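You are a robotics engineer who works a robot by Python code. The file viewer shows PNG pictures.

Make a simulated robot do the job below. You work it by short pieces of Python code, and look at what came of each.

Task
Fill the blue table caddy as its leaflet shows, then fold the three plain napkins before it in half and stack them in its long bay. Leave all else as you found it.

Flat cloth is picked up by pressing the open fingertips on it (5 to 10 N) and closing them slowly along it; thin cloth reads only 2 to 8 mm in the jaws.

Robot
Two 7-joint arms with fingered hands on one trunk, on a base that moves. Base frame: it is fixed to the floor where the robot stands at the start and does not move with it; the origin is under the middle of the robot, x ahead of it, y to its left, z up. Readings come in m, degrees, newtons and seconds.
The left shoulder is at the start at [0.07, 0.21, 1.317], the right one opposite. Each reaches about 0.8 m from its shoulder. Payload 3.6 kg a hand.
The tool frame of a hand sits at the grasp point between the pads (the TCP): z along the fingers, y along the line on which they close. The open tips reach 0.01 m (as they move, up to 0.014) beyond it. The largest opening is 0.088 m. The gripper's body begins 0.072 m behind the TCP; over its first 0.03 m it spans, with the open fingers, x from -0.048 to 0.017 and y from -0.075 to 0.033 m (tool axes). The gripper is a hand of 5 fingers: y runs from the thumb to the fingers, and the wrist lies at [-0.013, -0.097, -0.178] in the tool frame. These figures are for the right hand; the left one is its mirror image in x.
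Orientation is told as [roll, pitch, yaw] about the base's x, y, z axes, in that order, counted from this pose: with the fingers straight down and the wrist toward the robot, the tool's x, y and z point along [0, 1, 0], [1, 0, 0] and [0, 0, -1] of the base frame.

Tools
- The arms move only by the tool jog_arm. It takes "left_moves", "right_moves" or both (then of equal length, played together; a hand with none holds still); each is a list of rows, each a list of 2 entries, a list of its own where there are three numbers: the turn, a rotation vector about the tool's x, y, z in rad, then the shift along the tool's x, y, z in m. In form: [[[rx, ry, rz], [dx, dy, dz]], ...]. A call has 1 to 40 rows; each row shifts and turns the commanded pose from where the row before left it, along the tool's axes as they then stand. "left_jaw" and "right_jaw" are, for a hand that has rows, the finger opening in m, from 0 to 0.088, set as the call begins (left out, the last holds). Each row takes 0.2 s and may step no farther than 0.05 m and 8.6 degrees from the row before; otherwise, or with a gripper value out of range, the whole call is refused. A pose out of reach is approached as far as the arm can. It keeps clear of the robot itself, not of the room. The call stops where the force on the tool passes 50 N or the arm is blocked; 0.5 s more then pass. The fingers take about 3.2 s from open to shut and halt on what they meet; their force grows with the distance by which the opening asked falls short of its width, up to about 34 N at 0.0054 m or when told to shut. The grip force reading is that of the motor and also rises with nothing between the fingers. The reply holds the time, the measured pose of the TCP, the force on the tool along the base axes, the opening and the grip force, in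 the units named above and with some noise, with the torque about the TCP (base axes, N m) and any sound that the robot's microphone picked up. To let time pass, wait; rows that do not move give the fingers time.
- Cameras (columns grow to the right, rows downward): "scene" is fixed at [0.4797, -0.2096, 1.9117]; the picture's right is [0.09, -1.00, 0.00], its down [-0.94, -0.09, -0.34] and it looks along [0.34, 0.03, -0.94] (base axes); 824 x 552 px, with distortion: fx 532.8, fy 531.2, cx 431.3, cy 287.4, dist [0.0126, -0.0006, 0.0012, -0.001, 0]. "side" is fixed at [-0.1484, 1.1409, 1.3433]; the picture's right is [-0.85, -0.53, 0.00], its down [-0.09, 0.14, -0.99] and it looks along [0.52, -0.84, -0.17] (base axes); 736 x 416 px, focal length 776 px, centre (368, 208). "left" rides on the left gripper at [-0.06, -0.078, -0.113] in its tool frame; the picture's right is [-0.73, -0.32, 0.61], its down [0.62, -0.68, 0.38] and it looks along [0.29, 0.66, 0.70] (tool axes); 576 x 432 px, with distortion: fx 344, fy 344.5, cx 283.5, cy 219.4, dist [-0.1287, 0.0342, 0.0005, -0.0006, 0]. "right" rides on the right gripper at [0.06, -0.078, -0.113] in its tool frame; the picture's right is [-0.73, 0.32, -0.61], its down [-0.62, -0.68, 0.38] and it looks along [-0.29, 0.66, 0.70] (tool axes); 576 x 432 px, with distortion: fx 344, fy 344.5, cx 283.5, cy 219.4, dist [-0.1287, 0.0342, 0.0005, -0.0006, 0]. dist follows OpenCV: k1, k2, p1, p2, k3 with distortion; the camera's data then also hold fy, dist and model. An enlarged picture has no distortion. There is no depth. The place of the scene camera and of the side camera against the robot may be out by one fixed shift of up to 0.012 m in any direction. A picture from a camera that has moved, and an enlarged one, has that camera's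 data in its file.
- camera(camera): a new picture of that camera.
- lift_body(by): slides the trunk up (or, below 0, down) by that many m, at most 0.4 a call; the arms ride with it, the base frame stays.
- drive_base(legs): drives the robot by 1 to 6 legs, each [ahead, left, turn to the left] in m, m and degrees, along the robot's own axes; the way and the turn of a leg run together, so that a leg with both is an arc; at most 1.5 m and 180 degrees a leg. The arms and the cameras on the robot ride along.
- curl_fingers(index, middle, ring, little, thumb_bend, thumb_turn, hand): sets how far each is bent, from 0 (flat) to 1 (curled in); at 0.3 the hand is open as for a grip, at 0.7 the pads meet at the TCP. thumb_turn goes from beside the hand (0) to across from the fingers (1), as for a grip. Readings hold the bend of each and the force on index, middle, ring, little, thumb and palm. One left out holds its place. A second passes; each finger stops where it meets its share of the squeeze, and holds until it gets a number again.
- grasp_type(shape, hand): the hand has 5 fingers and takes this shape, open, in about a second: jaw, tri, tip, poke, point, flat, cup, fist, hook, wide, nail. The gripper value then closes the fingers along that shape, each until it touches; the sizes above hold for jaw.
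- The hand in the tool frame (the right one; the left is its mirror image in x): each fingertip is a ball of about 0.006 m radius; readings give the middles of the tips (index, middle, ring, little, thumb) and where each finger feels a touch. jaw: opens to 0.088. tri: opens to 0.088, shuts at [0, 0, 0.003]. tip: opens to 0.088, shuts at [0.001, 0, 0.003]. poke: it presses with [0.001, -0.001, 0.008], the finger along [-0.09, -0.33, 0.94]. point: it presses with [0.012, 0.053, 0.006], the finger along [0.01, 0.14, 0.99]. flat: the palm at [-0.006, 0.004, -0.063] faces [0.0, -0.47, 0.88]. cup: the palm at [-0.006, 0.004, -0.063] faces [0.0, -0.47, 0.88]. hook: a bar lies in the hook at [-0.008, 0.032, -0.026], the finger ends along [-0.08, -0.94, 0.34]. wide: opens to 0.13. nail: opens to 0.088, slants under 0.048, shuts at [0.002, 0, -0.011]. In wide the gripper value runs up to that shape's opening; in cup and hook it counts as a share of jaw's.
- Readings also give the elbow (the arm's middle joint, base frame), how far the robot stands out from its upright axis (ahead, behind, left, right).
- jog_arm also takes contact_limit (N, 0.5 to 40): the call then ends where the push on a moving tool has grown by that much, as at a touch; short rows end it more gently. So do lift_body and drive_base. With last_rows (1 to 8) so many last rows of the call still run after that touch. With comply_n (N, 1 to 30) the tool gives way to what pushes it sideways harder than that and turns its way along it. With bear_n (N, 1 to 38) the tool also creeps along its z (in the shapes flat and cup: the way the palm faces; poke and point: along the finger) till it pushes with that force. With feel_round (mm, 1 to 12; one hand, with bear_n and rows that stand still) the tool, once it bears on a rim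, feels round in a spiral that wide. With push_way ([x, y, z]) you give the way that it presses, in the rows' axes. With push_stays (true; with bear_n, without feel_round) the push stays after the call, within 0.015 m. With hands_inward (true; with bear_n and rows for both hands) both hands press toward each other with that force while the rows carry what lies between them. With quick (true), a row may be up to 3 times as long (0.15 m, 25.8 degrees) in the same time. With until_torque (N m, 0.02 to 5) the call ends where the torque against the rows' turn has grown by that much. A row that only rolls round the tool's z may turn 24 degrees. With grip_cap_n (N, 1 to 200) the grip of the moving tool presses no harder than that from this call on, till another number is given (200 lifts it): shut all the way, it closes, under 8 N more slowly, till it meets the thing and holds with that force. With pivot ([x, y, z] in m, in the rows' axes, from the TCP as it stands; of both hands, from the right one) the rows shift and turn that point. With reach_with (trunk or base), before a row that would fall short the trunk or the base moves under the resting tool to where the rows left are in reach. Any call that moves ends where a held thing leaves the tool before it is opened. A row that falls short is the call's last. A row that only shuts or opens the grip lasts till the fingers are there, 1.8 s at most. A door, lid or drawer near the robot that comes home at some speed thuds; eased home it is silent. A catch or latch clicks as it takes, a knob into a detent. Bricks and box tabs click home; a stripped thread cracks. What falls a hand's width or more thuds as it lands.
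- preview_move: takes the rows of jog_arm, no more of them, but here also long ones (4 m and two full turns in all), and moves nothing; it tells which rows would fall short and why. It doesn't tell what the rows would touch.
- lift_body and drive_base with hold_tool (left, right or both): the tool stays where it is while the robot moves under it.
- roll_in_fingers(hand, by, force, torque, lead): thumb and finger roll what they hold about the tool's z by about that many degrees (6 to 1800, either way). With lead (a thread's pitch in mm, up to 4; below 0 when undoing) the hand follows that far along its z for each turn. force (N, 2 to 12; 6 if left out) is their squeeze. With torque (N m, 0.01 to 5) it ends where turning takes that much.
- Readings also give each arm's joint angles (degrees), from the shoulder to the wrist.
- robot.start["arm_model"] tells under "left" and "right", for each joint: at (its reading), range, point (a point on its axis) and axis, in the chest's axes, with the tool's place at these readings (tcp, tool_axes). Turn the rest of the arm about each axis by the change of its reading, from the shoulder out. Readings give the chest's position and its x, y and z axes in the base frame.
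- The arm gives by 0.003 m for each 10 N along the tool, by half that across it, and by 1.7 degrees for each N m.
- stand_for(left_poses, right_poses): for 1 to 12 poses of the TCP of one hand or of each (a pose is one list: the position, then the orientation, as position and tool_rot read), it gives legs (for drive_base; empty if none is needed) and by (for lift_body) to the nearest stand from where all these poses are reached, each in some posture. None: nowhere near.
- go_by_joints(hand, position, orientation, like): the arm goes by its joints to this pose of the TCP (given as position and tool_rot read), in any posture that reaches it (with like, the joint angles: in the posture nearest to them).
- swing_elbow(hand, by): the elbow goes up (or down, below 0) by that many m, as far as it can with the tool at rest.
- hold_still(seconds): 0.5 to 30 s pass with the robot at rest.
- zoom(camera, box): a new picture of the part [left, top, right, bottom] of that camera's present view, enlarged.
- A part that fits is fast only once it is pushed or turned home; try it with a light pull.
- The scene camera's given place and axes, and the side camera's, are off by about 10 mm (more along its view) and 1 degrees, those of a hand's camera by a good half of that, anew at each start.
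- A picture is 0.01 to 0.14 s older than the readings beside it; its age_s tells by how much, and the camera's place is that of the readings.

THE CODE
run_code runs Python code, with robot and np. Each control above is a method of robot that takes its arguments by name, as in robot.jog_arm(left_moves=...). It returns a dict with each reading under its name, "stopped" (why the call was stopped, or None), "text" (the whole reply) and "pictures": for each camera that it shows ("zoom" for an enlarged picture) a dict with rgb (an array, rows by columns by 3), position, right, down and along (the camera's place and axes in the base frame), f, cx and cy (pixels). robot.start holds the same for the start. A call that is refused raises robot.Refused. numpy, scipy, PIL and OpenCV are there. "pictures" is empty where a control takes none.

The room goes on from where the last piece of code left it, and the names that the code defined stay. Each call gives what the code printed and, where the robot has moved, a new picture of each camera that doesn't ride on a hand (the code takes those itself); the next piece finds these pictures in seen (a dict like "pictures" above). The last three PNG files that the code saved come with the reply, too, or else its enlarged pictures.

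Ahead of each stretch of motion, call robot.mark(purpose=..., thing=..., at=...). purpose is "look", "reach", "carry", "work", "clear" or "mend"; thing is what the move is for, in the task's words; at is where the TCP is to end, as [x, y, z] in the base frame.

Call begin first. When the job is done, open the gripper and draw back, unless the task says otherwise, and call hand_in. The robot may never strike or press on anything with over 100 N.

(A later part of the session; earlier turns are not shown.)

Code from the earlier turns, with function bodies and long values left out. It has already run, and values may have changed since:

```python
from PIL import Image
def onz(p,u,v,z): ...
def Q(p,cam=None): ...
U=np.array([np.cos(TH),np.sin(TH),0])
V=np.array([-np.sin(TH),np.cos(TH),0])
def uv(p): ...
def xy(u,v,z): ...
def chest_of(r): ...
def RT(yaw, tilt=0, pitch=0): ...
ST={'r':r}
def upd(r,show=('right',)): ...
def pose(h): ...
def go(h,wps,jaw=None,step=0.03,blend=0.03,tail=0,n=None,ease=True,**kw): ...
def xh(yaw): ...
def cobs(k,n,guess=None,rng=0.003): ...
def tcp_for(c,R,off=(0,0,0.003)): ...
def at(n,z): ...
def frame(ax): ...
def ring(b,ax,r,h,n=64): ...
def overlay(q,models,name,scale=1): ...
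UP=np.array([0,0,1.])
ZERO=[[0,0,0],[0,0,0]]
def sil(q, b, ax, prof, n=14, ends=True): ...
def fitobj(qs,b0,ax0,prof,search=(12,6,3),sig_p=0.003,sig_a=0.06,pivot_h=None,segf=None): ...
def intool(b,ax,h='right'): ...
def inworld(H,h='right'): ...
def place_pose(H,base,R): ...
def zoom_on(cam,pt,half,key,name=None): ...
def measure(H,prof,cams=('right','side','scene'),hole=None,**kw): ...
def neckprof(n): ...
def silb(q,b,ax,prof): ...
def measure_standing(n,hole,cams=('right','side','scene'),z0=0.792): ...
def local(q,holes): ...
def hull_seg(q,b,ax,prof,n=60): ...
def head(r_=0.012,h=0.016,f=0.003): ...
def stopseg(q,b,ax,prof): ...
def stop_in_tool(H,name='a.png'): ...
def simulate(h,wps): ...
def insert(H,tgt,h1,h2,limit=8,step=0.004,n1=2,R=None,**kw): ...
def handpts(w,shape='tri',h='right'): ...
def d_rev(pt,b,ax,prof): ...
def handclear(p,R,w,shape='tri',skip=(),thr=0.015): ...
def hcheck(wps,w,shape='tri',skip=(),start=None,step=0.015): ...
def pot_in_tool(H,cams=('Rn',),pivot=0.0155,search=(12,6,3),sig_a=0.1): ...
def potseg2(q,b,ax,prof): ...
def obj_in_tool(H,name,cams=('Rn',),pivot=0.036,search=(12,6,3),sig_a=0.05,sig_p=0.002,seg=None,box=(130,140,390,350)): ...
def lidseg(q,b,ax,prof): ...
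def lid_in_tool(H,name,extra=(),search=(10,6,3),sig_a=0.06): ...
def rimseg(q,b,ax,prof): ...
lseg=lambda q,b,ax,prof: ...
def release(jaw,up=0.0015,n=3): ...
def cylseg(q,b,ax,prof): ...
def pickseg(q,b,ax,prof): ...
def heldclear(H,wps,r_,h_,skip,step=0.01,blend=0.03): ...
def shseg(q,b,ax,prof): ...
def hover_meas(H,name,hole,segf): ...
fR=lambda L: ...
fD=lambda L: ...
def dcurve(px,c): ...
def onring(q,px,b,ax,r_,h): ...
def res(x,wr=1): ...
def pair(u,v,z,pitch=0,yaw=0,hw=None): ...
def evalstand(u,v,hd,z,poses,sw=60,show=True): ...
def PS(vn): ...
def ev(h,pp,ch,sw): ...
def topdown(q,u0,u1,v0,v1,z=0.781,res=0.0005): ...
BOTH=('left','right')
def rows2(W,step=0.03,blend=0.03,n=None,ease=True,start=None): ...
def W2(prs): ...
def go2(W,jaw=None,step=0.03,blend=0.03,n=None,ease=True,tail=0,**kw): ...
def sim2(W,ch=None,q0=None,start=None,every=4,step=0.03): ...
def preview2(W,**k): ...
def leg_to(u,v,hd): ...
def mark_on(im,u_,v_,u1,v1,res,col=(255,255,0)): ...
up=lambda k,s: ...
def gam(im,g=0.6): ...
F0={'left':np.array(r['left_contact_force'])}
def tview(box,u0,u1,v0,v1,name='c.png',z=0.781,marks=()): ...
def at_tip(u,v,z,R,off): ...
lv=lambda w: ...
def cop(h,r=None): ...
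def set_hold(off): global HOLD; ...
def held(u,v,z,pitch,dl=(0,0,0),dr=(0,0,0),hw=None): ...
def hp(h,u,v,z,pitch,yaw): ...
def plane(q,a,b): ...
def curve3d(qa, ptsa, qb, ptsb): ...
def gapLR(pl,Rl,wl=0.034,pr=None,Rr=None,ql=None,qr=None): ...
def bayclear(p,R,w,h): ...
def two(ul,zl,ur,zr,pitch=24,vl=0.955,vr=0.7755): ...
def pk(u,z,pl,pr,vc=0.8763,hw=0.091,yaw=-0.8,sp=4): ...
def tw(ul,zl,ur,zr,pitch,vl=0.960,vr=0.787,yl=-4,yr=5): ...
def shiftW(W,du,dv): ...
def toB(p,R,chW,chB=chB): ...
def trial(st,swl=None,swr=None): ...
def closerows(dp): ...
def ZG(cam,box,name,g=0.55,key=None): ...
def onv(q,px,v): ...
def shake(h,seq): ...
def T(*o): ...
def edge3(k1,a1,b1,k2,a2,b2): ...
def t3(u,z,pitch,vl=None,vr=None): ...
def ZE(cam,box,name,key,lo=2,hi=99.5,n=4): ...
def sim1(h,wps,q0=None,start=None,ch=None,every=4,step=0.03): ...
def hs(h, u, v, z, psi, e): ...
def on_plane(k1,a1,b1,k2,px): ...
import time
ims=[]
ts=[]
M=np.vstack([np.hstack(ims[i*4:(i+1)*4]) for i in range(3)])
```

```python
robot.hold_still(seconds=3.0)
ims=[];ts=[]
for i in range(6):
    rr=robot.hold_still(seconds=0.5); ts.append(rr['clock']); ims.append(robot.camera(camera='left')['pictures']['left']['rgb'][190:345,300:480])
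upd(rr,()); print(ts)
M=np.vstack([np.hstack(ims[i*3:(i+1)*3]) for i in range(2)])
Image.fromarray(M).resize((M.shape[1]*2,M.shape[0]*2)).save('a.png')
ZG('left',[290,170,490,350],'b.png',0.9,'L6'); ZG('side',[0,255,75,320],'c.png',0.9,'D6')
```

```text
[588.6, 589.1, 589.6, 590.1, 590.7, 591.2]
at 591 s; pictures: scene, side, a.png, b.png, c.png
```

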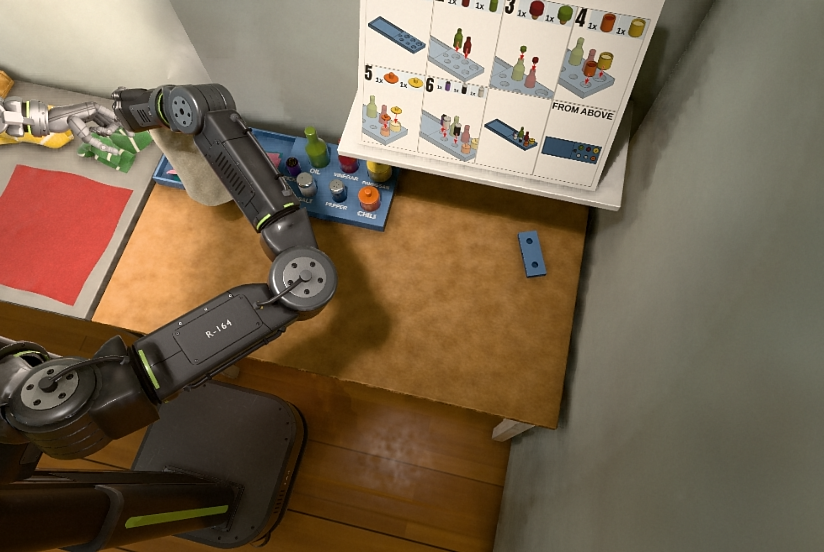

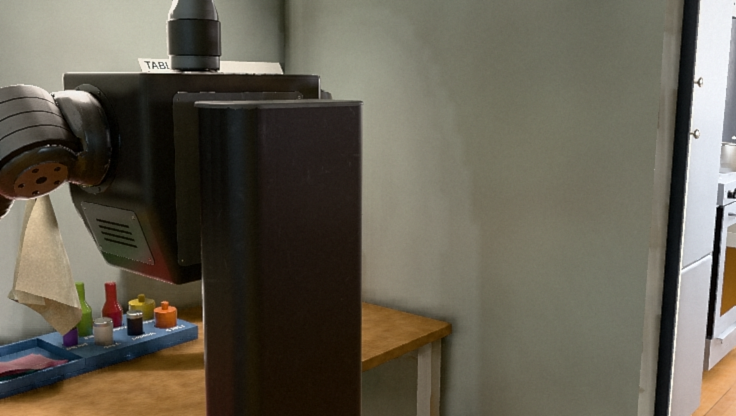

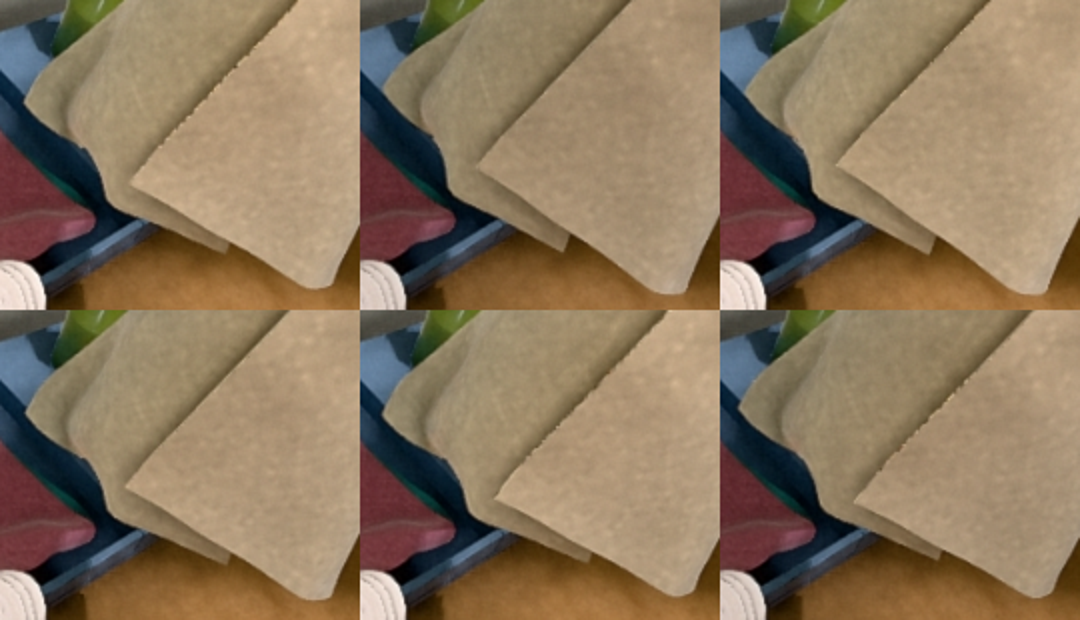

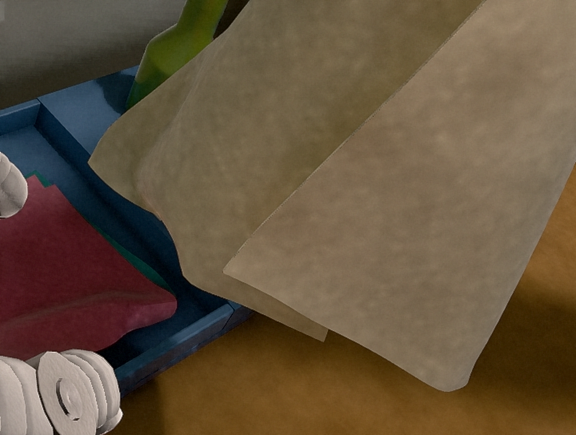

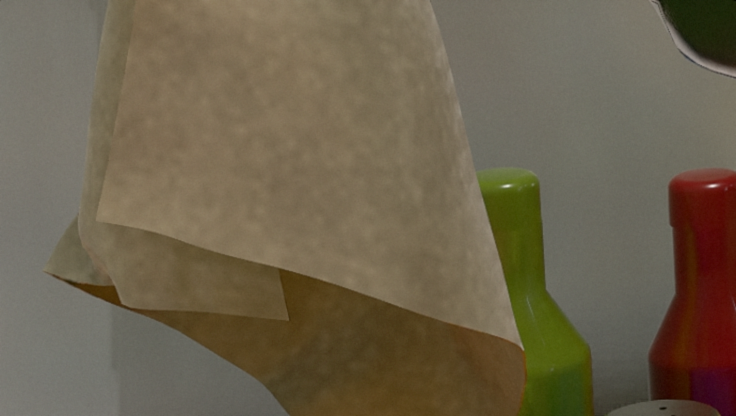

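```python
C1=T(('L6',222,272),('D6',97,219)); C2=T(('L6',200,239),('D6',87,213))
curve3d(Q('D6'),[(135,226),(170,237),(220,252)],Q('L6'),[(222,272),(280,303),(330,332),(400,372)]); curve3d(Q('D6'),[(104,180),(118,110)],Q('L6'),[(222,272),(280,211),(330,160),(400,85)])
Cm=(C1+C2)/2
eA=-0.76*U-0.56*V-0.3*UP; eD=-0.08*U-0.22*V+0.97*UP
Pp=Cm+0.013*eA+0.013*eD; print(uv(Pp))
R_=hs('left',0,0,0,-140,48)[1]; tcp=Pp-0.003*R_[:,2]-0.003*R_[:,1]
w=[(tcp-0.055*R_[:,2]-0.004*R_[:,1],R_),(tcp-0.02*R_[:,2]-0.001*R_[:,1],R_),(tcp,R_)]
sim1('left',w,every=30)
robot.mark(purpose='reach',thing='white napkin',at=tcp.tolist())
r=go('left',w,jaw=0.022,step=0.012,blend=0.02,tail=2)
ZG('left',[170,170,430,365],'a.png',0.8,'L6'); ZG('side',[0,245,75,320],'b.png',0.9,'D6')
```

```text
[0.3162 0.8755 0.9859] [0.0004 0.0004]
[0.3283 0.8721 0.9848] [0.0002 0.0002]
(135, 226) [0.3057 0.8701 0.9851] 0.0 [262. 293.]
(170, 237) [0.2997 0.8638 0.9819] 0.0 [288. 307.]
(220, 252) [0.2904 0.8551 0.9776] 0.0 [325. 329.]
(104, 180) [0.3152 0.8731 0.9965] 0.0 [246. 247.]
(118, 110) [0.3132 0.8692 1.0153] 0.0001 [289. 202.]
[0.3113 0.8637 0.994 ]
 0 [0.316, 0.952, 1.036] e0.000 [46, 43, -51, 91, 95, -44, 22] sw64 {'shelf': (np.float64(0.503), 'cam'), 'wall': (np.float64(0.22), 'flange'), 'table': (np.float64(0.266), 'elbow')}
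 8 [0.311, 0.867, 0.996] e0.000 [57, 20, -57, 63, 102, -66, -12] sw57 {'shelf': (np.float64(0.414), 'flange'), 'wall': (np.float64(0.157), 'wrist'), 'table': (np.float64(0.251), 'flange')}
left uvz [0.3114 0.8666 0.9956] rot [-41.9, 0.1, -57.4] F [1.4, 0.7, 1.5] w 0.024 g 0.0 q [55.9, 20.3, -54.9, 64.0, 100.1, -66.8, -11.0] elbow [0.086 1.164 1.124]
["left joints allow a turn about the tool's z of: [30.0, -110.0]"]
  err mm [ 0.5 -0.6 -0.7] deg 0.3 sw 55 shelf (np.float64(0.414), 'flange') chest z 1.2754
at 596 s; pictures: scene, side, a.png, b.png
```

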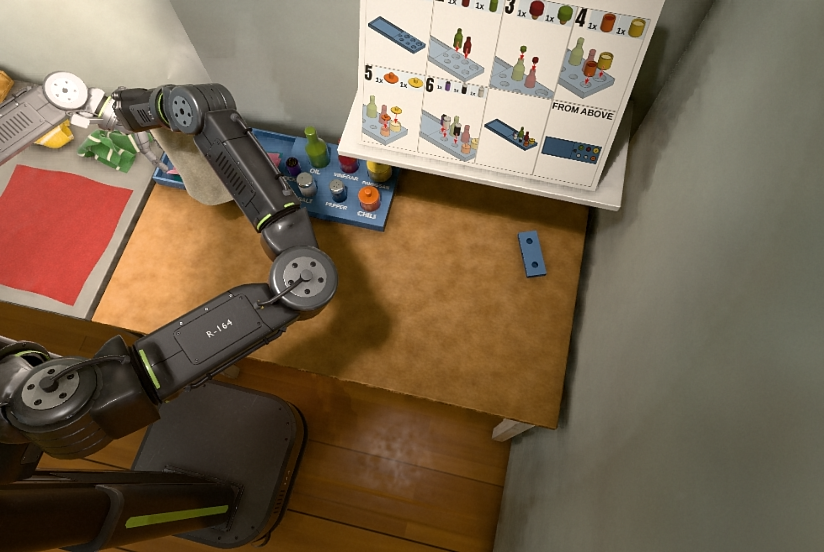

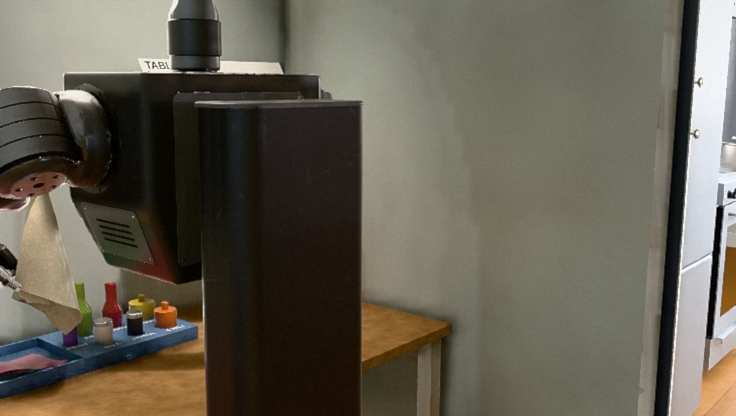

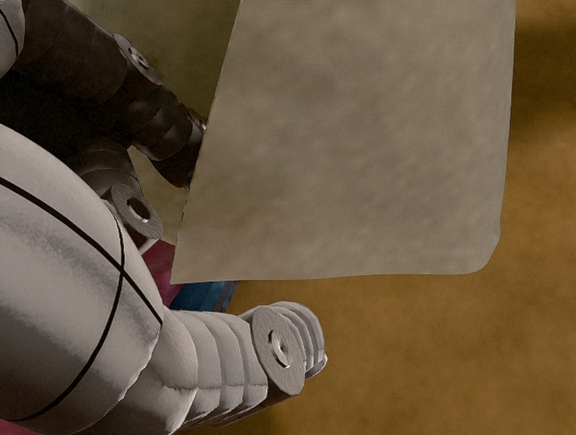

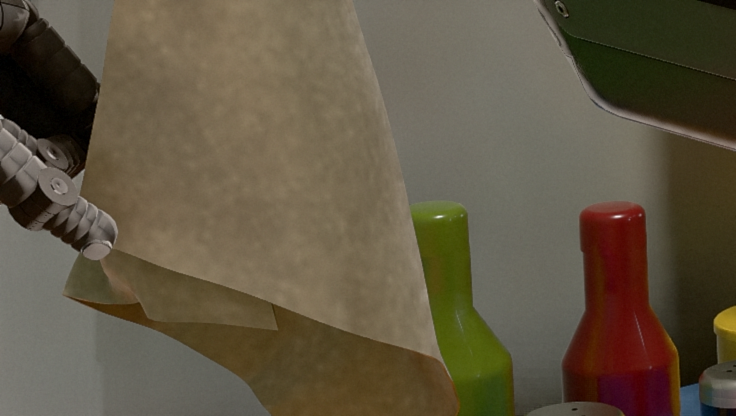

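```python
r=upd(robot.jog_arm(left_moves=[ZERO]*6,left_jaw=0.0,grip_cap_n=10),('left',)); print(r['left_fingertips'])
ZG('left',[170,170,430,365],'a.png',0.8,'L6'); ZG('side',[0,245,75,320],'b.png',0.9,'D6')
W={'right':[(xy(0.325,0.805,1.155),RT(85,-50,10)),(xy(0.33,0.785,1.125),RT(35,-18,30)),hp('right',0.33,0.778,1.10,36,8)],
   'left':[hs('left',0.315,0.915,1.02,-115,55),(xy(0.325,0.952,1.06),RT(-12,-15,22)),hp('left',0.33,0.966,1.10,36,-8)]}
sim2(W,step=0.02,every=3)
rows,pts=rows2(W,step=0.02); print([round(float(np.linalg.norm(a[0]-b[0])),3) for a,b in zip(pts['left'],pts['right'])])
```

```text
left uvz [0.3115 0.8667 0.9957] rot [-41.9, 0.1, -57.4] F [1.4, 0.7, 1.8] w 0.0 g 10.1 q [55.9, 20.3, -54.9, 64.0, 100.1, -66.8, -11.0] elbow [0.086 1.164 1.124]
["left joints allow a turn about the tool's z of: [30.0, -110.0]"]
[[-0.0016, 0.0035, 0.0045], [0.007, -0.0027, -0.0488], [0.0209, -0.0044, -0.055], [0.0313, -0.0047, -0.0591], [0.0007, -0.0057, 0.0032]]
 0 | l [0.31, 0.87, 1.0] e0.000 [56, 21, -55, 64, 100, -66, -10] sw56 wall0.16 sh0.41 | r [0.32, 0.83, 1.18] e0.000 [70, 43, -62, 98, 115, -49, -111] sw70 wall0.24 sh0.14 gap0.192
 3 | l [0.31, 0.88, 1.0] e0.000 [54, 27, -56, 75, 94, -60, 1] sw58 wall0.18 sh0.43 | r [0.32, 0.82, 1.17] e0.000 [72, 47, -67, 105, 104, -39, -92] sw74 wall0.26 sh0.16 gap0.191
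 6 | l [0.31, 0.9, 1.01] e0.000 [54, 33, -57, 85, 86, -54, 15] sw62 wall0.20 sh0.44 | r [0.32, 0.81, 1.16] e0.000 [76, 49, -73, 111, 83, -33, -62] sw79 wall0.27 sh0.17 gap0.186
 9 | l [0.32, 0.92, 1.02] e0.000 [53, 38, -58, 94, 75, -51, 30] sw64 wall0.22 sh0.44 | r [0.33, 0.8, 1.15] e0.000 [74, 49, -73, 114, 62, -37, -33] sw79 wall0.27 sh0.19 gap0.178
12 | l [0.32, 0.93, 1.03] e0.000 [53, 41, -58, 101, 60, -49, 42] sw66 wall0.24 sh0.44 | r [0.33, 0.8, 1.15] e0.000 [68, 49, -68, 116, 50, -39, -14] sw76 wall0.28 sh0.19 gap0.171
15 | l [0.32, 0.94, 1.04] e0.000 [51, 42, -58, 108, 45, -51, 53] sw65 wall0.25 sh0.44 | r [0.33, 0.79, 1.14] e0.000 [62, 48, -63, 118, 40, -43, 2] sw72 wall0.28 sh0.19 gap0.163
18 | l [0.32, 0.95, 1.05] e0.000 [49, 42, -57, 113, 31, -56, 61] sw64 wall0.27 sh0.43 | r [0.33, 0.79, 1.13] e0.000 [57, 46, -58, 119, 32, -49, 17] sw68 wall0.28 sh0.20 gap0.138
21 | l [0.33, 0.95, 1.07] e0.000 [47, 42, -56, 117, 18, -61, 65] sw63 wall0.28 sh0.43 | r [0.33, 0.78, 1.12] e0.000 [51, 43, -54, 120, 23, -55, 30] sw63 wall0.28 sh0.20 gap0.112
24 | l [0.33, 0.96, 1.08] e0.000 [48, 41, -58, 120, 8, -66, 66] sw63 wall0.29 sh0.42 | r [0.33, 0.78, 1.11] e0.000 [44, 39, -51, 121, 10, -61, 43] sw58 wall0.29 sh0.21 gap0.083
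27 | l [0.33, 0.97, 1.1] e0.000 [48, 40, -59, 122, 0, -69, 65] sw63 wall0.30 sh0.42 | r [0.33, 0.78, 1.1] e0.000 [39, 35, -48, 121, -1, -68, 53] sw52 wall0.30 sh0.22 gap0.060
28 | l [0.33, 0.97, 1.1] e0.000 [48, 40, -59, 122, -1, -70, 65] sw63 wall0.30 sh0.42 | r [0.33, 0.78, 1.1] e0.000 [39, 34, -48, 121, -2, -68, 54] sw52 wall0.30 sh0.22 gap0.058
[0.186, 0.183, 0.18, 0.177, 0.175, 0.174, 0.173, 0.173, 0.174, 0.173, 0.172, 0.171, 0.171, 0.171, 0.171, 0.171, 0.172, 0.174, 0.175, 0.177, 0.179, 0.179, 0.179, 0.18, 0.181, 0.183, 0.185, 0.187, 0.188]
at 600 s; pictures: scene, side, a.png, b.png
```

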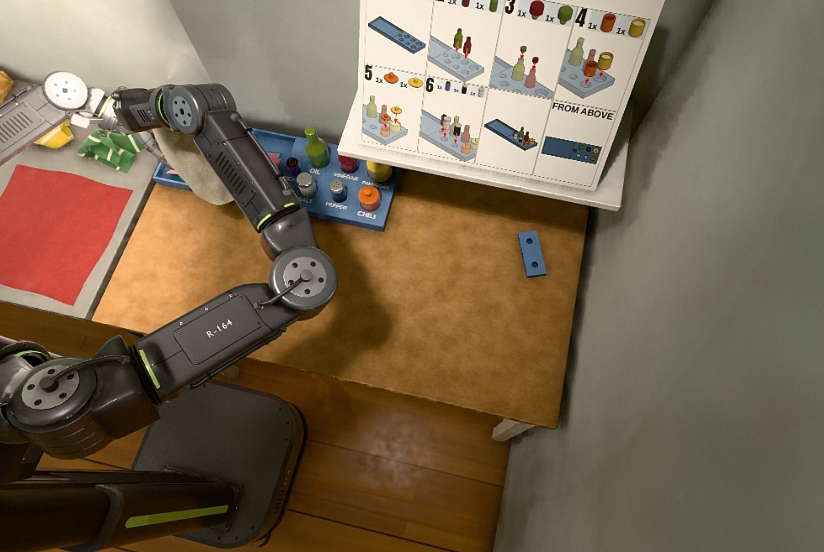

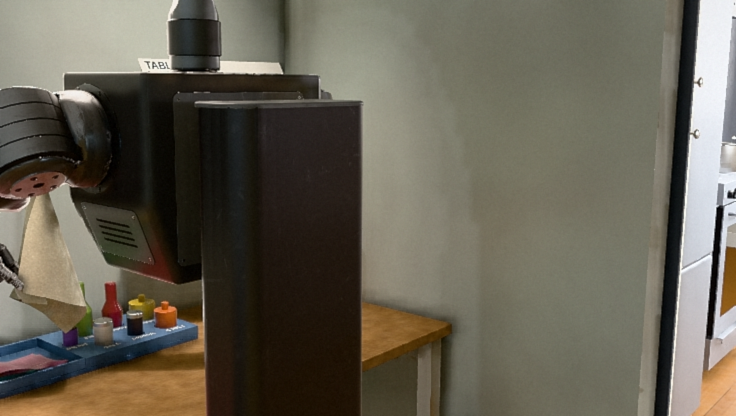

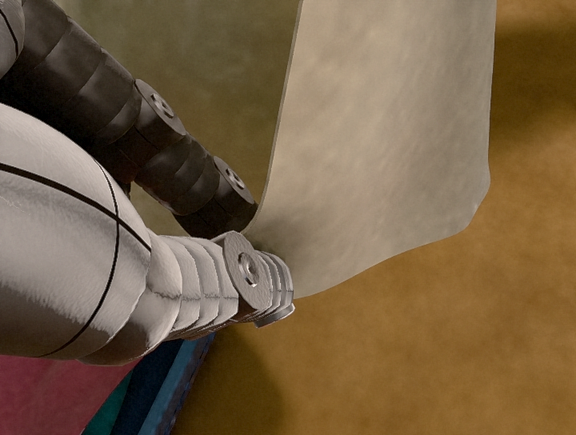

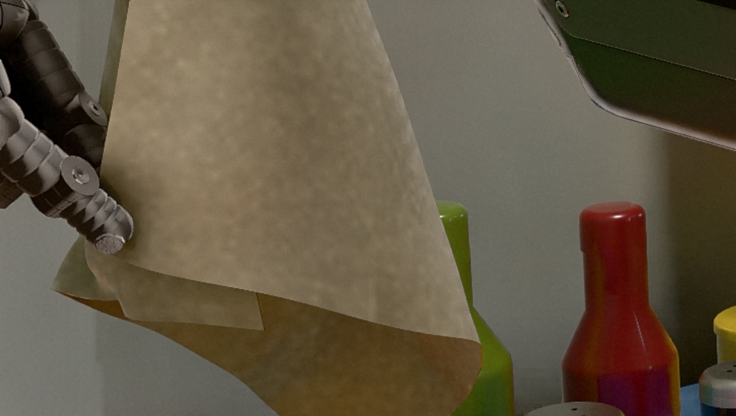

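```python
W={'right':[(xy(0.33,0.805,1.155),RT(85,-50,10)),(xy(0.34,0.785,1.125),RT(35,-18,30)),hp('right',0.35,0.779,1.10,36,6)],
   'left':[hs('left',0.32,0.915,1.02,-115,55),(xy(0.335,0.952,1.06),RT(-12,-15,22)),hp('left',0.35,0.965,1.10,36,-6)]}
rows,pts=rows2(W,step=0.02); print(len(pts['left']))
robot.mark(purpose='carry',thing='white napkin',at=W['right'][-1][0].tolist())
r=go2(W,step=0.02,tail=3)
for h in BOTH: F0[h]=np.array(r[h+'_contact_force'])
ZG('scene',[90,40,330,235],'a.png',0.8,'S5'); ZG('right',[0,0,576,432],'b.png',0.7,'R5'); ZG('side',[0,200,130,360],'c.png',0.8,'D5')
```

```text
30
left uvz [0.3502 0.9652 1.0998] rot [0.3, -36.0, -13.9] F [0.2, 0.4, -1.7] w 0.0 g 9.5 q [50.8, 38.7, -61.2, 118.1, -1.2, -69.8, 66.3] elbow [0.04  1.253 1.125]
right uvz [0.3502 0.7791 1.0998] rot [0.0, -36.1, -1.7] F [0.4, 1.5, -0.2] w 0.0 g 9.7 q [40.0, 30.9, -47.6, 117.2, -3.0, -68.3, 53.2] elbow [0.015 0.522 1.078]
["left joints allow a turn about the tool's z of: [260.0, -40.0]", "right joints allow a turn about the tool's z of: [40.0, -250.0]"]
   left err mm [ 0.2  0.2 -0.2] deg 0.2 sw 64
   right err mm [ 0.2  0.1 -0.2] deg 0.1 sw 50
   chest [-0.2382  0.8743  1.2757]
at 607 s; pictures: scene, side, a.png, b.png, c.png
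```

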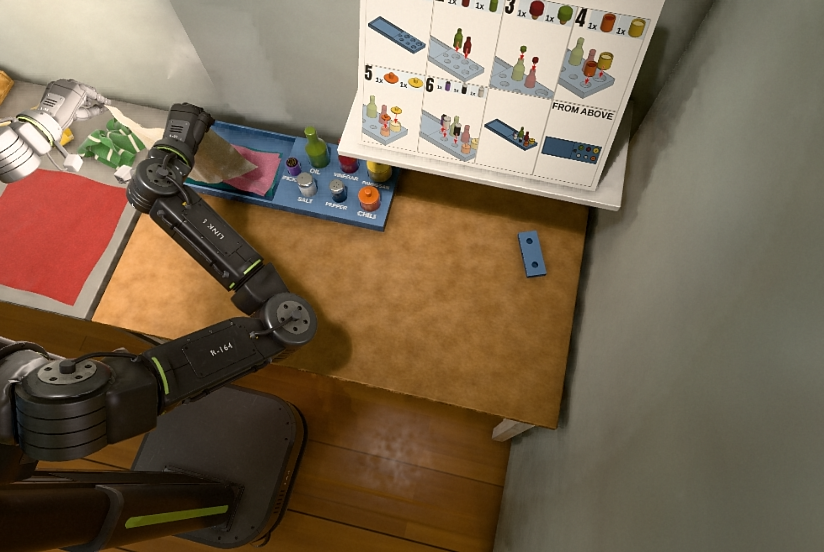

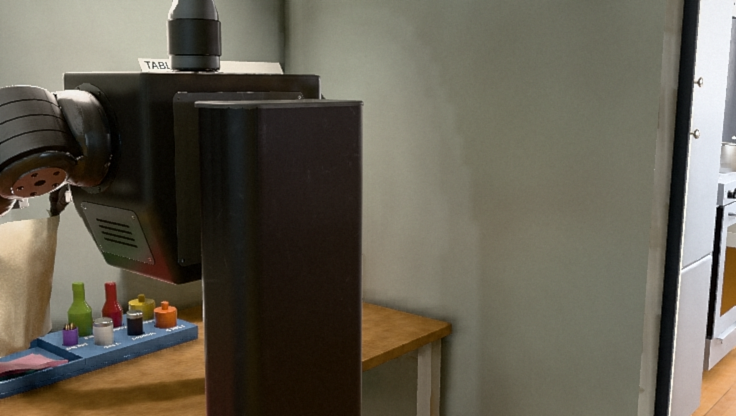

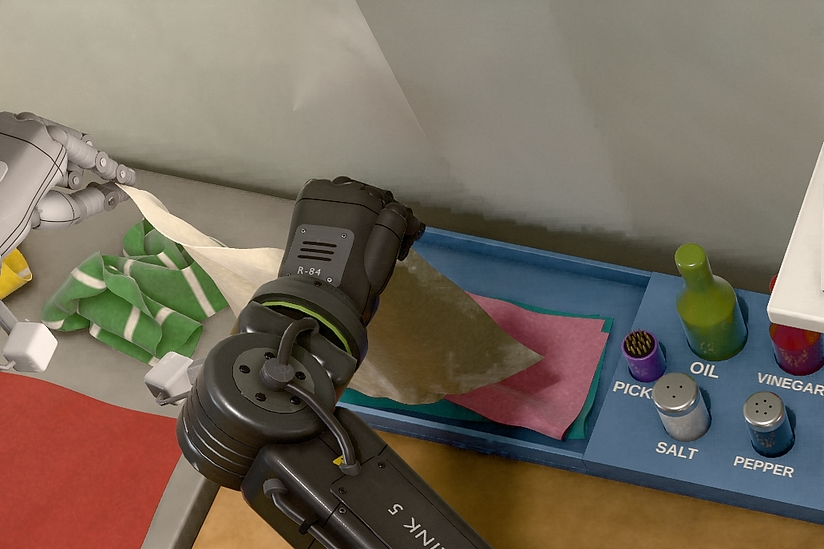

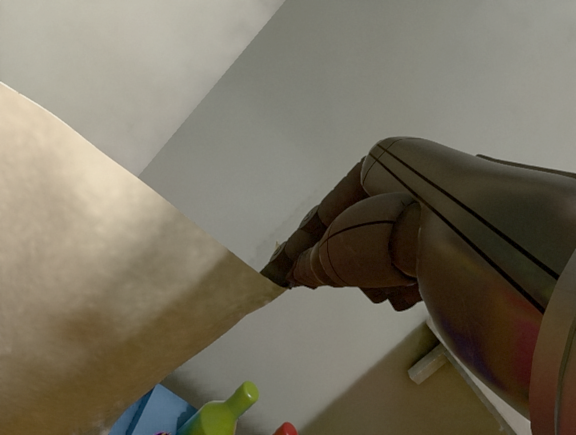

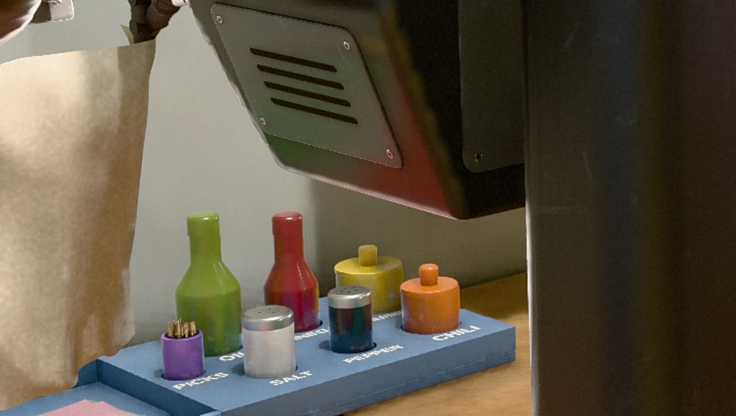

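```python
ZG('left',[0,0,576,432],'a.png',0.8,'L5'); ZG('side',[10,185,90,235],'b.png',0.7,'D6'); ZG('scene',[95,80,195,150],'c.png',1.2,'S6'); print(ST['r']['right_fingertips'],ST['r']['left_fingertips'])
```

```text
[[0.004, -0.0099, -0.0025], [-0.0079, 0.0, -0.0491], [-0.0204, -0.0032, -0.055], [-0.0316, -0.0041, -0.0589], [-0.0071, 0.0022, 0.0016]] [[-0.0019, 0.0029, 0.0035], [0.007, -0.0027, -0.0488], [0.0209, -0.0044, -0.055], [0.0312, -0.0041, -0.0588], [0.0007, -0.0057, 0.0032]]
at 607 s; pictures: a.png, b.png, c.png
```

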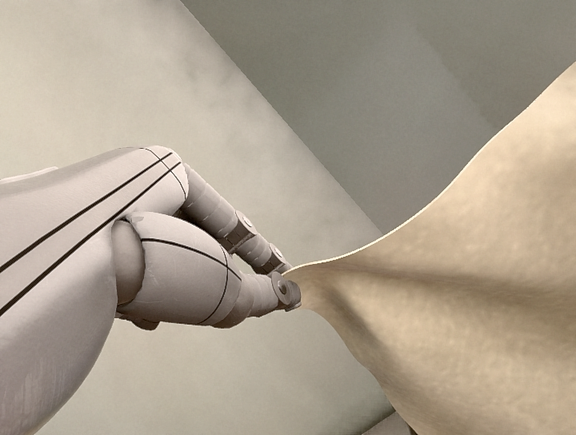

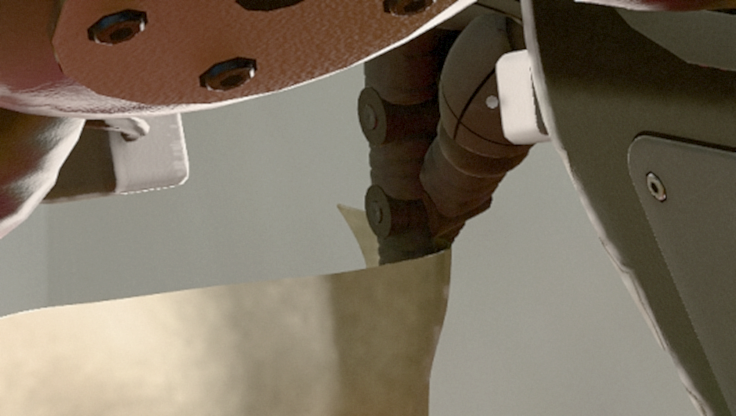

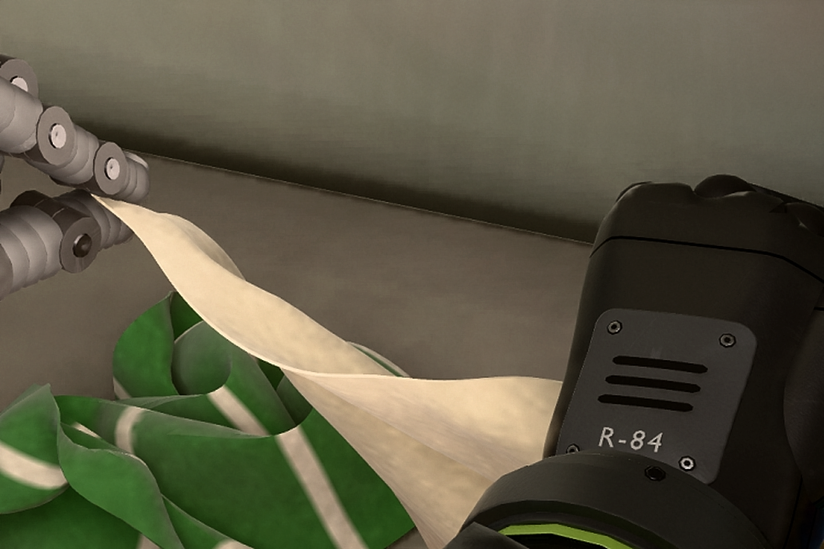

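```python
pts=[pose('left')[0]]+[onz(Q('S6'),*px,1.099) for px in [(150,250),(210,325),(280,368),(400,377),(510,377),(560,380)]]+[pose('right')[0]]
print([uv(p_).round(3).tolist() for p_ in pts], sum(np.linalg.norm(a-b) for a,b in zip(pts[:-1],pts[1:])))
ZG('side',[0,290,90,365],'a.png',0.9,'D6'); ZG('scene',[175,125,275,200],'b.png',0.6,'S6'); ZG('right',[0,280,200,432],'c.png',0.6,'R6')
```

```text
[[0.35, 0.965, 1.1], [0.339, 0.948, 1.099], [0.323, 0.925, 1.099], [0.315, 0.905, 1.099], [0.319, 0.876, 1.099], [0.325, 0.851, 1.099], [0.327, 0.84, 1.099], [0.35, 0.779, 1.1]] 0.2013537423296277
at 607 s; pictures: a.png, b.png, c.png
```

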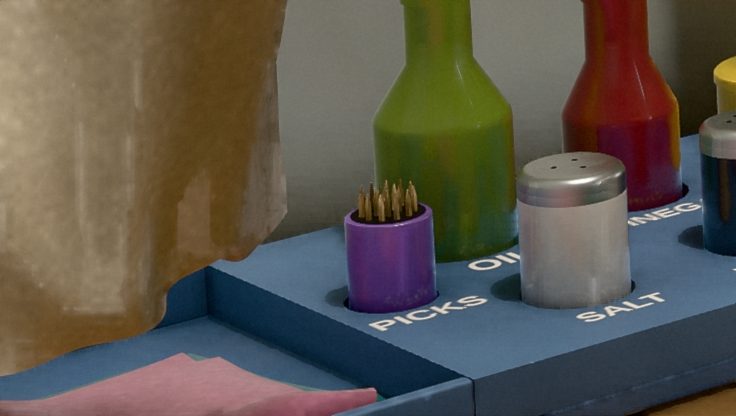

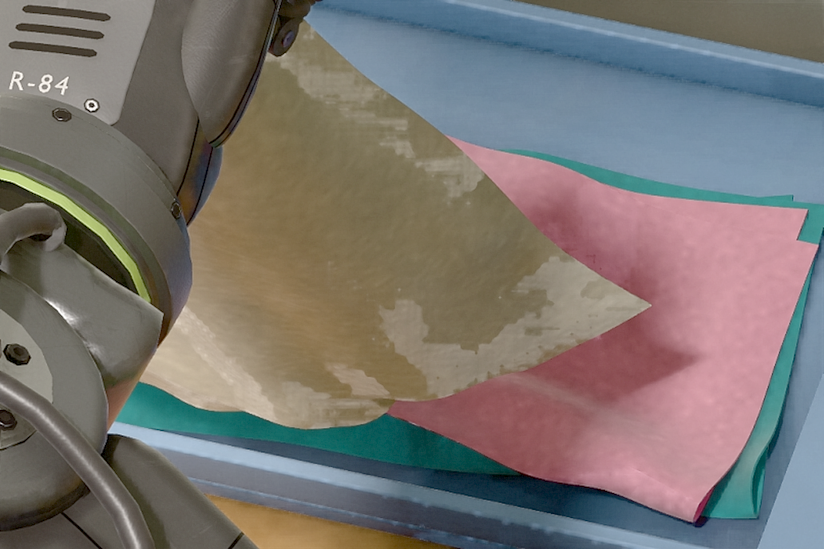

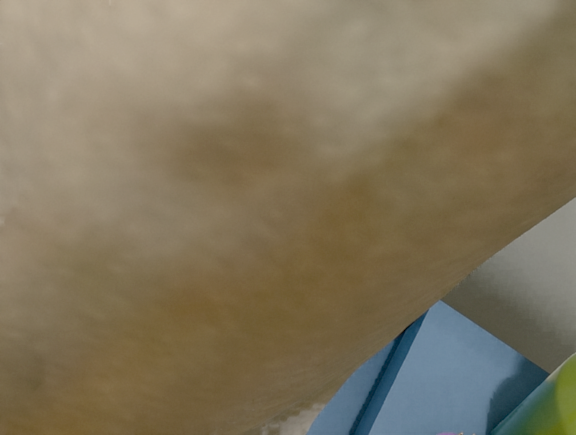

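```python
kv=dict(vl=0.984,vr=0.783,yl=-6,yr=6)
robot.mark(purpose='work',thing='white napkin',at=xy(0.355,0.783,1.085).tolist())
r=go2(W2([tw(0.355,1.085,0.355,1.085,35,**kv)]),step=0.004,tail=4)
print({h:(np.array(r[h+'_contact_force'])-F0[h]).round(1) for h in BOTH},r['right_fingertips'][0],r['right_fingertips'][4])
ZG('scene',[90,60,300,225],'a.png',0.8,'S5'); ZG('side',[0,200,110,375],'b.png',0.8,'D5'); ZG('left',[0,0,576,432],'c.png',0.8,'L5')
```

```text
left uvz [0.3548 0.9835 1.0852] rot [-0.1, -34.9, -13.7] F [-0.1, -0.7, -1.0] w 0.0 g 9.7 q [49.2, 41.4, -60.4, 117.0, -0.1, -66.0, 66.6] elbow [0.029 1.264 1.125]
right uvz [0.3548 0.7832 1.0853] rot [-0.2, -35.0, -1.6] F [-0.2, 1.5, 0.1] w 0.0 g 10.2 q [39.5, 29.8, -48.3, 114.8, -3.6, -67.2, 53.1] elbow [0.016 0.527 1.075]
["left joints allow a turn about the tool's z of: [60.0, -20.0]", "right joints allow a turn about the tool's z of: [40.0, -250.0]"]
   left err mm [-0.2 -0.5  0.2] deg 0.1 sw 65
   right err mm [-0.2  0.2  0.3] deg 0.2 sw 49
   chest [-0.2382  0.8744  1.2757]
{'left': array([-0.3, -1.1,  0.7]), 'right': array([-0.6,  0. ,  0.3])} [0.004, -0.0099, -0.0025] [-0.0071, 0.0022, 0.0016]
at 610 s; pictures: scene, side, a.png, b.png, c.png
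```

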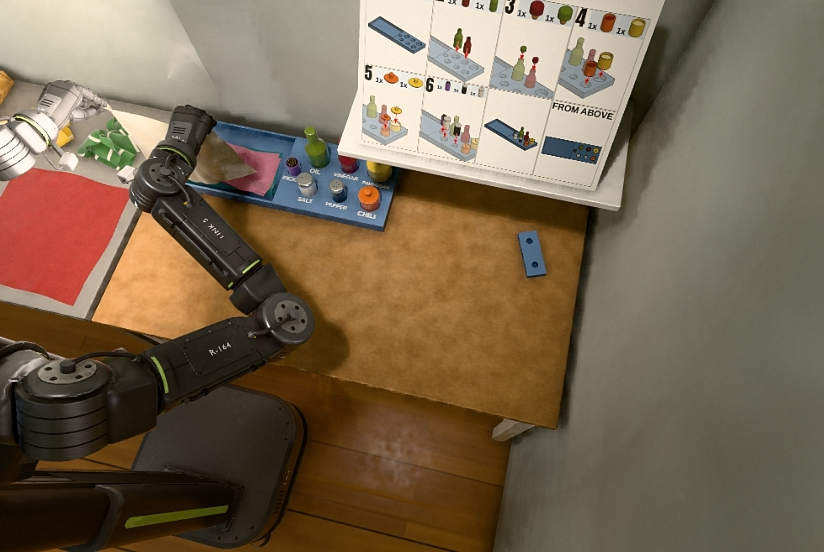

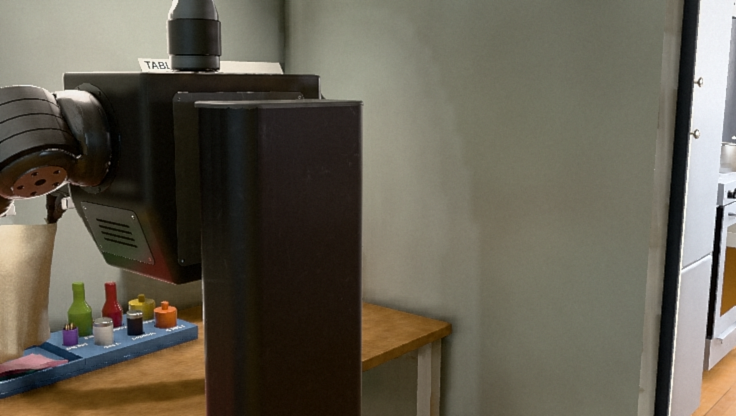

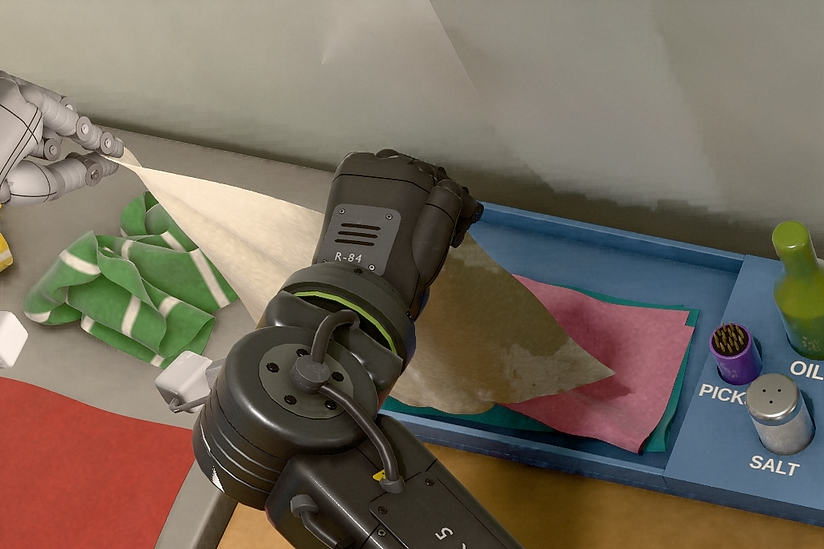

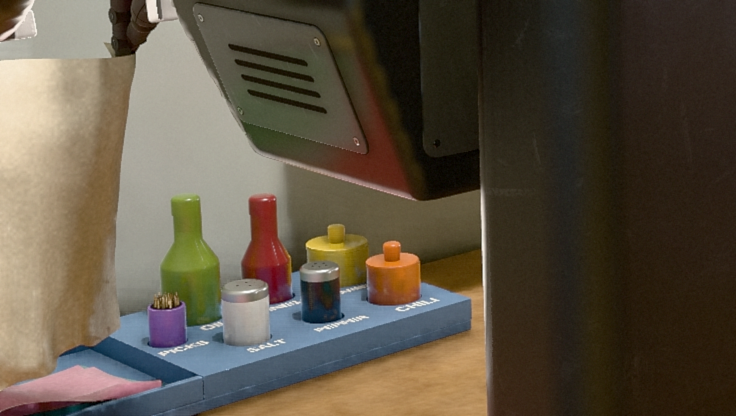

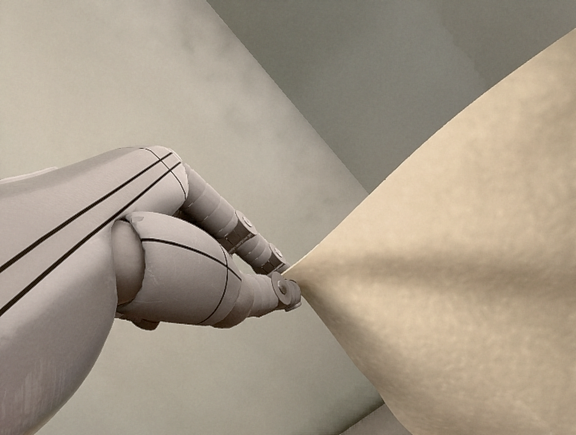

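```python
ZG('side',[0,300,90,375],'a.png',0.9,'D6'); ZG('scene',[175,135,275,205],'b.png',0.6,'S6')
print('B');T(('S5',614,373),('D5',118,329))
curve3d(Q('D5'),[(100,343),(80,347),(62,357),(55,371),(30,380),(2,388)],Q('S5'),[(614,373),(560,391),(515,403),(492,403),(480,412),(450,413),(425,407),(387,399)])
```

```text
B
[0.408  0.7711 0.8508] [0.0003 0.0003]
(100, 343) [0.392  0.7951 0.8492] 0.0 [574. 386.]
(80, 347) [0.3648 0.8249 0.8602] 0.0 [514. 403.]
(62, 357) [0.3559 0.8437 0.8594] 0.0 [484. 409.]
(55, 371) [0.3703 0.8428 0.8446] 0.0 [500. 403.]
(30, 380) [0.3527 0.8705 0.8495] 0.0 [451. 413.]
(2, 388) [0.3533 0.8912 0.849 ] 0.0 [423. 407.]
at 610 s; pictures: a.png, b.png
```

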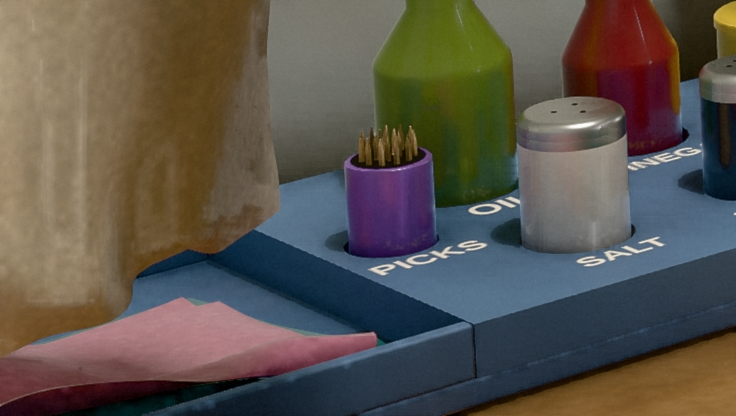

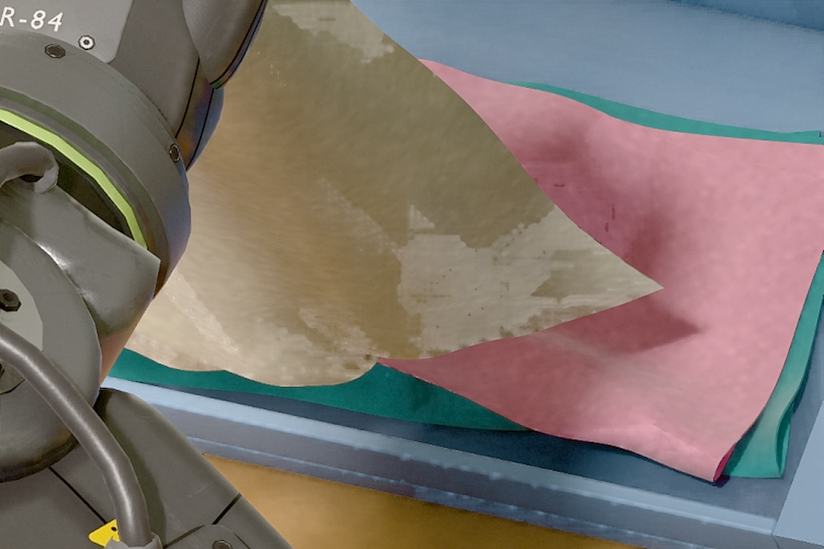

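```python
kv=dict(vl=0.984,vr=0.782,yl=-6,yr=6)
def t4(u,z,p,dr=0.0): return tw(u,z,u+dr,z,p,**kv)
WA=W2([t4(0.503,1.142,38)]); q=sim2(WA,step=0.02,every=30)
ch=chest_of(ST['r']); ch2=(ch[0]-UP*0.10,)+tuple(ch[1:])
st={h:(WA[h][-1][0]-UP*0.10,WA[h][-1][1]) for h in BOTH}
WB=W2([t4(0.485,1.028,37),t4(0.44,0.99,35),t4(0.405,0.945,32),t4(0.398,0.915,30),t4(0.415,0.878,27),t4(0.45,0.848,24),t4(0.485,0.826,20)])
sim2(WB,ch=ch2,q0=q,start=st,step=0.02,every=3)
def bayclear2(p,R,w,h):
    best=(9,'')
    for n,p_,r_ in handpts(w,'tip',h):
        u,v,z=uv(p+R@p_)
        for nm,(u0,u1,v0,v1,z1) in dict(near=(0.354,0.362,0.5,1.026,0.812),far=(0.540,0.548,0.5,1.026,0.812),left=(0.354,0.548,1.018,1.026,0.812),deck=(0.354,0.548,0.4,0.729,0.812),picks=(0.437,0.471,0.687,0.72,0.858),oil=(0.48,0.53,0.625,0.68,0.95),wall=(0.563,0.7,0,2,2)).items():
            d=np.linalg.norm([max(u0-u,0,u-u1),max(v0-v,0,v-v1),max(z-z1,0)])-r_
            if d<best[0]: best=(round(float(d),4),n,nm)
    return best
print([bayclear2(*WB[h][-1],0.025,h) for h in BOTH])
```

```text
0 | l [0.36, 0.98, 1.09] e0.000 [50, 41, -60, 115, 0, -65, 66] sw65 wall0.27 sh0.42 | r [0.36, 0.78, 1.09] e0.000 [40, 30, -48, 113, -3, -66, 53] sw49 wall0.27 sh0.21 gap0.060
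 9 | l [0.5, 0.98, 1.14] e0.000 [65, 27, -60, 80, 9, -47, 56] sw63 wall0.13 sh0.41 | r [0.5, 0.78, 1.14] e0.000 [59, 18, -48, 78, 6, -49, 45] sw48 wall0.13 sh0.15 gap0.062
 0 | l [0.5, 0.98, 1.04] e0.000 [65, 28, -60, 81, 9, -48, 57] sw63 wall0.13 sh0.40 | r [0.5, 0.78, 1.04] e0.000 [58, 19, -48, 79, 5, -49, 45] sw48 wall0.13 sh0.15 gap0.062
 3 | l [0.46, 0.98, 1.0] e0.000 [59, 32, -60, 92, 6, -53, 60] sw63 wall0.17 sh0.41 | r [0.46, 0.78, 1.0] e0.000 [51, 22, -48, 90, 3, -54, 48] sw49 wall0.17 sh0.17 gap0.062
 6 | l [0.42, 0.98, 0.96] e0.000 [53, 35, -61, 99, 3, -56, 64] sw64 wall0.21 sh0.41 | r [0.42, 0.78, 0.96] e0.000 [44, 25, -49, 97, 0, -57, 51] sw49 wall0.21 sh0.20 gap0.061
 9 | l [0.4, 0.98, 0.91] e0.000 [48, 35, -63, 98, 0, -55, 66] sw64 wall0.22 sh0.43 | r [0.4, 0.78, 0.91] e0.000 [40, 25, -50, 95, -2, -55, 53] sw49 wall0.22 sh0.22 gap0.060
12 | l [0.44, 0.98, 0.86] e0.000 [50, 29, -65, 82, 4, -47, 63] sw64 wall0.18 sh0.43 | r [0.44, 0.78, 0.86] e0.000 [43, 20, -52, 79, 1, -47, 51] sw49 wall0.18 sh0.21 gap0.059
15 | l [0.48, 0.98, 0.83] e0.000 [56, 20, -68, 60, 13, -37, 56] sw66 wall0.13 sh0.44 | r [0.48, 0.78, 0.83] e0.000 [51, 13, -54, 57, 8, -38, 45] sw50 wall0.13 sh0.20 gap0.058
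16 | l [0.48, 0.98, 0.83] e0.000 [57, 19, -68, 57, 14, -36, 55] sw66 wall0.12 sh0.44 | r [0.48, 0.78, 0.83] e0.000 [52, 12, -54, 54, 10, -37, 44] sw51 wall0.12 sh0.20 gap0.058
[(0.0267, 'thumb', 'left'), (0.0215, 'little', 'picks')]
at 610 s; pictures: none, as the robot has not moved
```

```python
robot.mark(purpose='carry',thing='white napkin',at=xy(0.503,0.782,1.046).tolist())
r=go2(W2([t4(0.43,1.122,37),t4(0.500,1.142,38)]),step=0.014,tail=2)
r=upd(robot.lift_body(by=-0.096),BOTH)
ZG('scene',[110,40,320,200],'a.png',0.8,'S5'); ZG('side',[0,270,130,385],'b.png',0.8,'D5'); ZG('right',[0,0,576,432],'c.png',0.7,'R5')
```

```text
left uvz [0.5004 0.9838 1.1427] rot [0.1, -38.1, -13.9] F [-0.1, 0.0, -2.0] w 0.0 g 10.2 q [65.4, 28.3, -60.3, 82.3, 9.4, -48.4, 56.7] elbow [0.095 1.204 1.171]
right uvz [0.5005 0.7821 1.1418] rot [0.2, -37.7, -1.9] F [0.3, 2.2, -0.5] w 0.0 g 10.4 q [58.5, 18.4, -47.0, 79.4, 5.5, -50.2, 44.7] elbow [0.089 0.583 1.137]
["left joints allow a turn about the tool's z of: [40.0, -50.0]", "right joints allow a turn about the tool's z of: [80.0, -40.0]"]
   left err mm [ 0.4 -0.2  0.7] deg 0.2 sw 63
   right err mm [ 0.5  0.1 -0.2] deg 0.3 sw 48
   chest [-0.237   0.8742  1.2749]
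left uvz [0.4997 0.9837 1.0472] rot [0.2, -38.2, -13.9] F [0.5, 0.0, -1.4] w 0.0 g 9.8 q [65.2, 28.3, -60.2, 82.3, 9.2, -48.4, 56.8] elbow [0.095 1.204 1.075]
right uvz [0.5    0.7825 1.0465] rot [0.2, -37.8, -1.9] F [0.0, 1.9, -0.2] w 0.0 g 10.3 q [59.0, 18.7, -48.0, 79.4, 5.6, -50.1, 45.7] elbow [0.09  0.582 1.043]
at 615 s; pictures: scene, side, a.png, b.png, c.png
```

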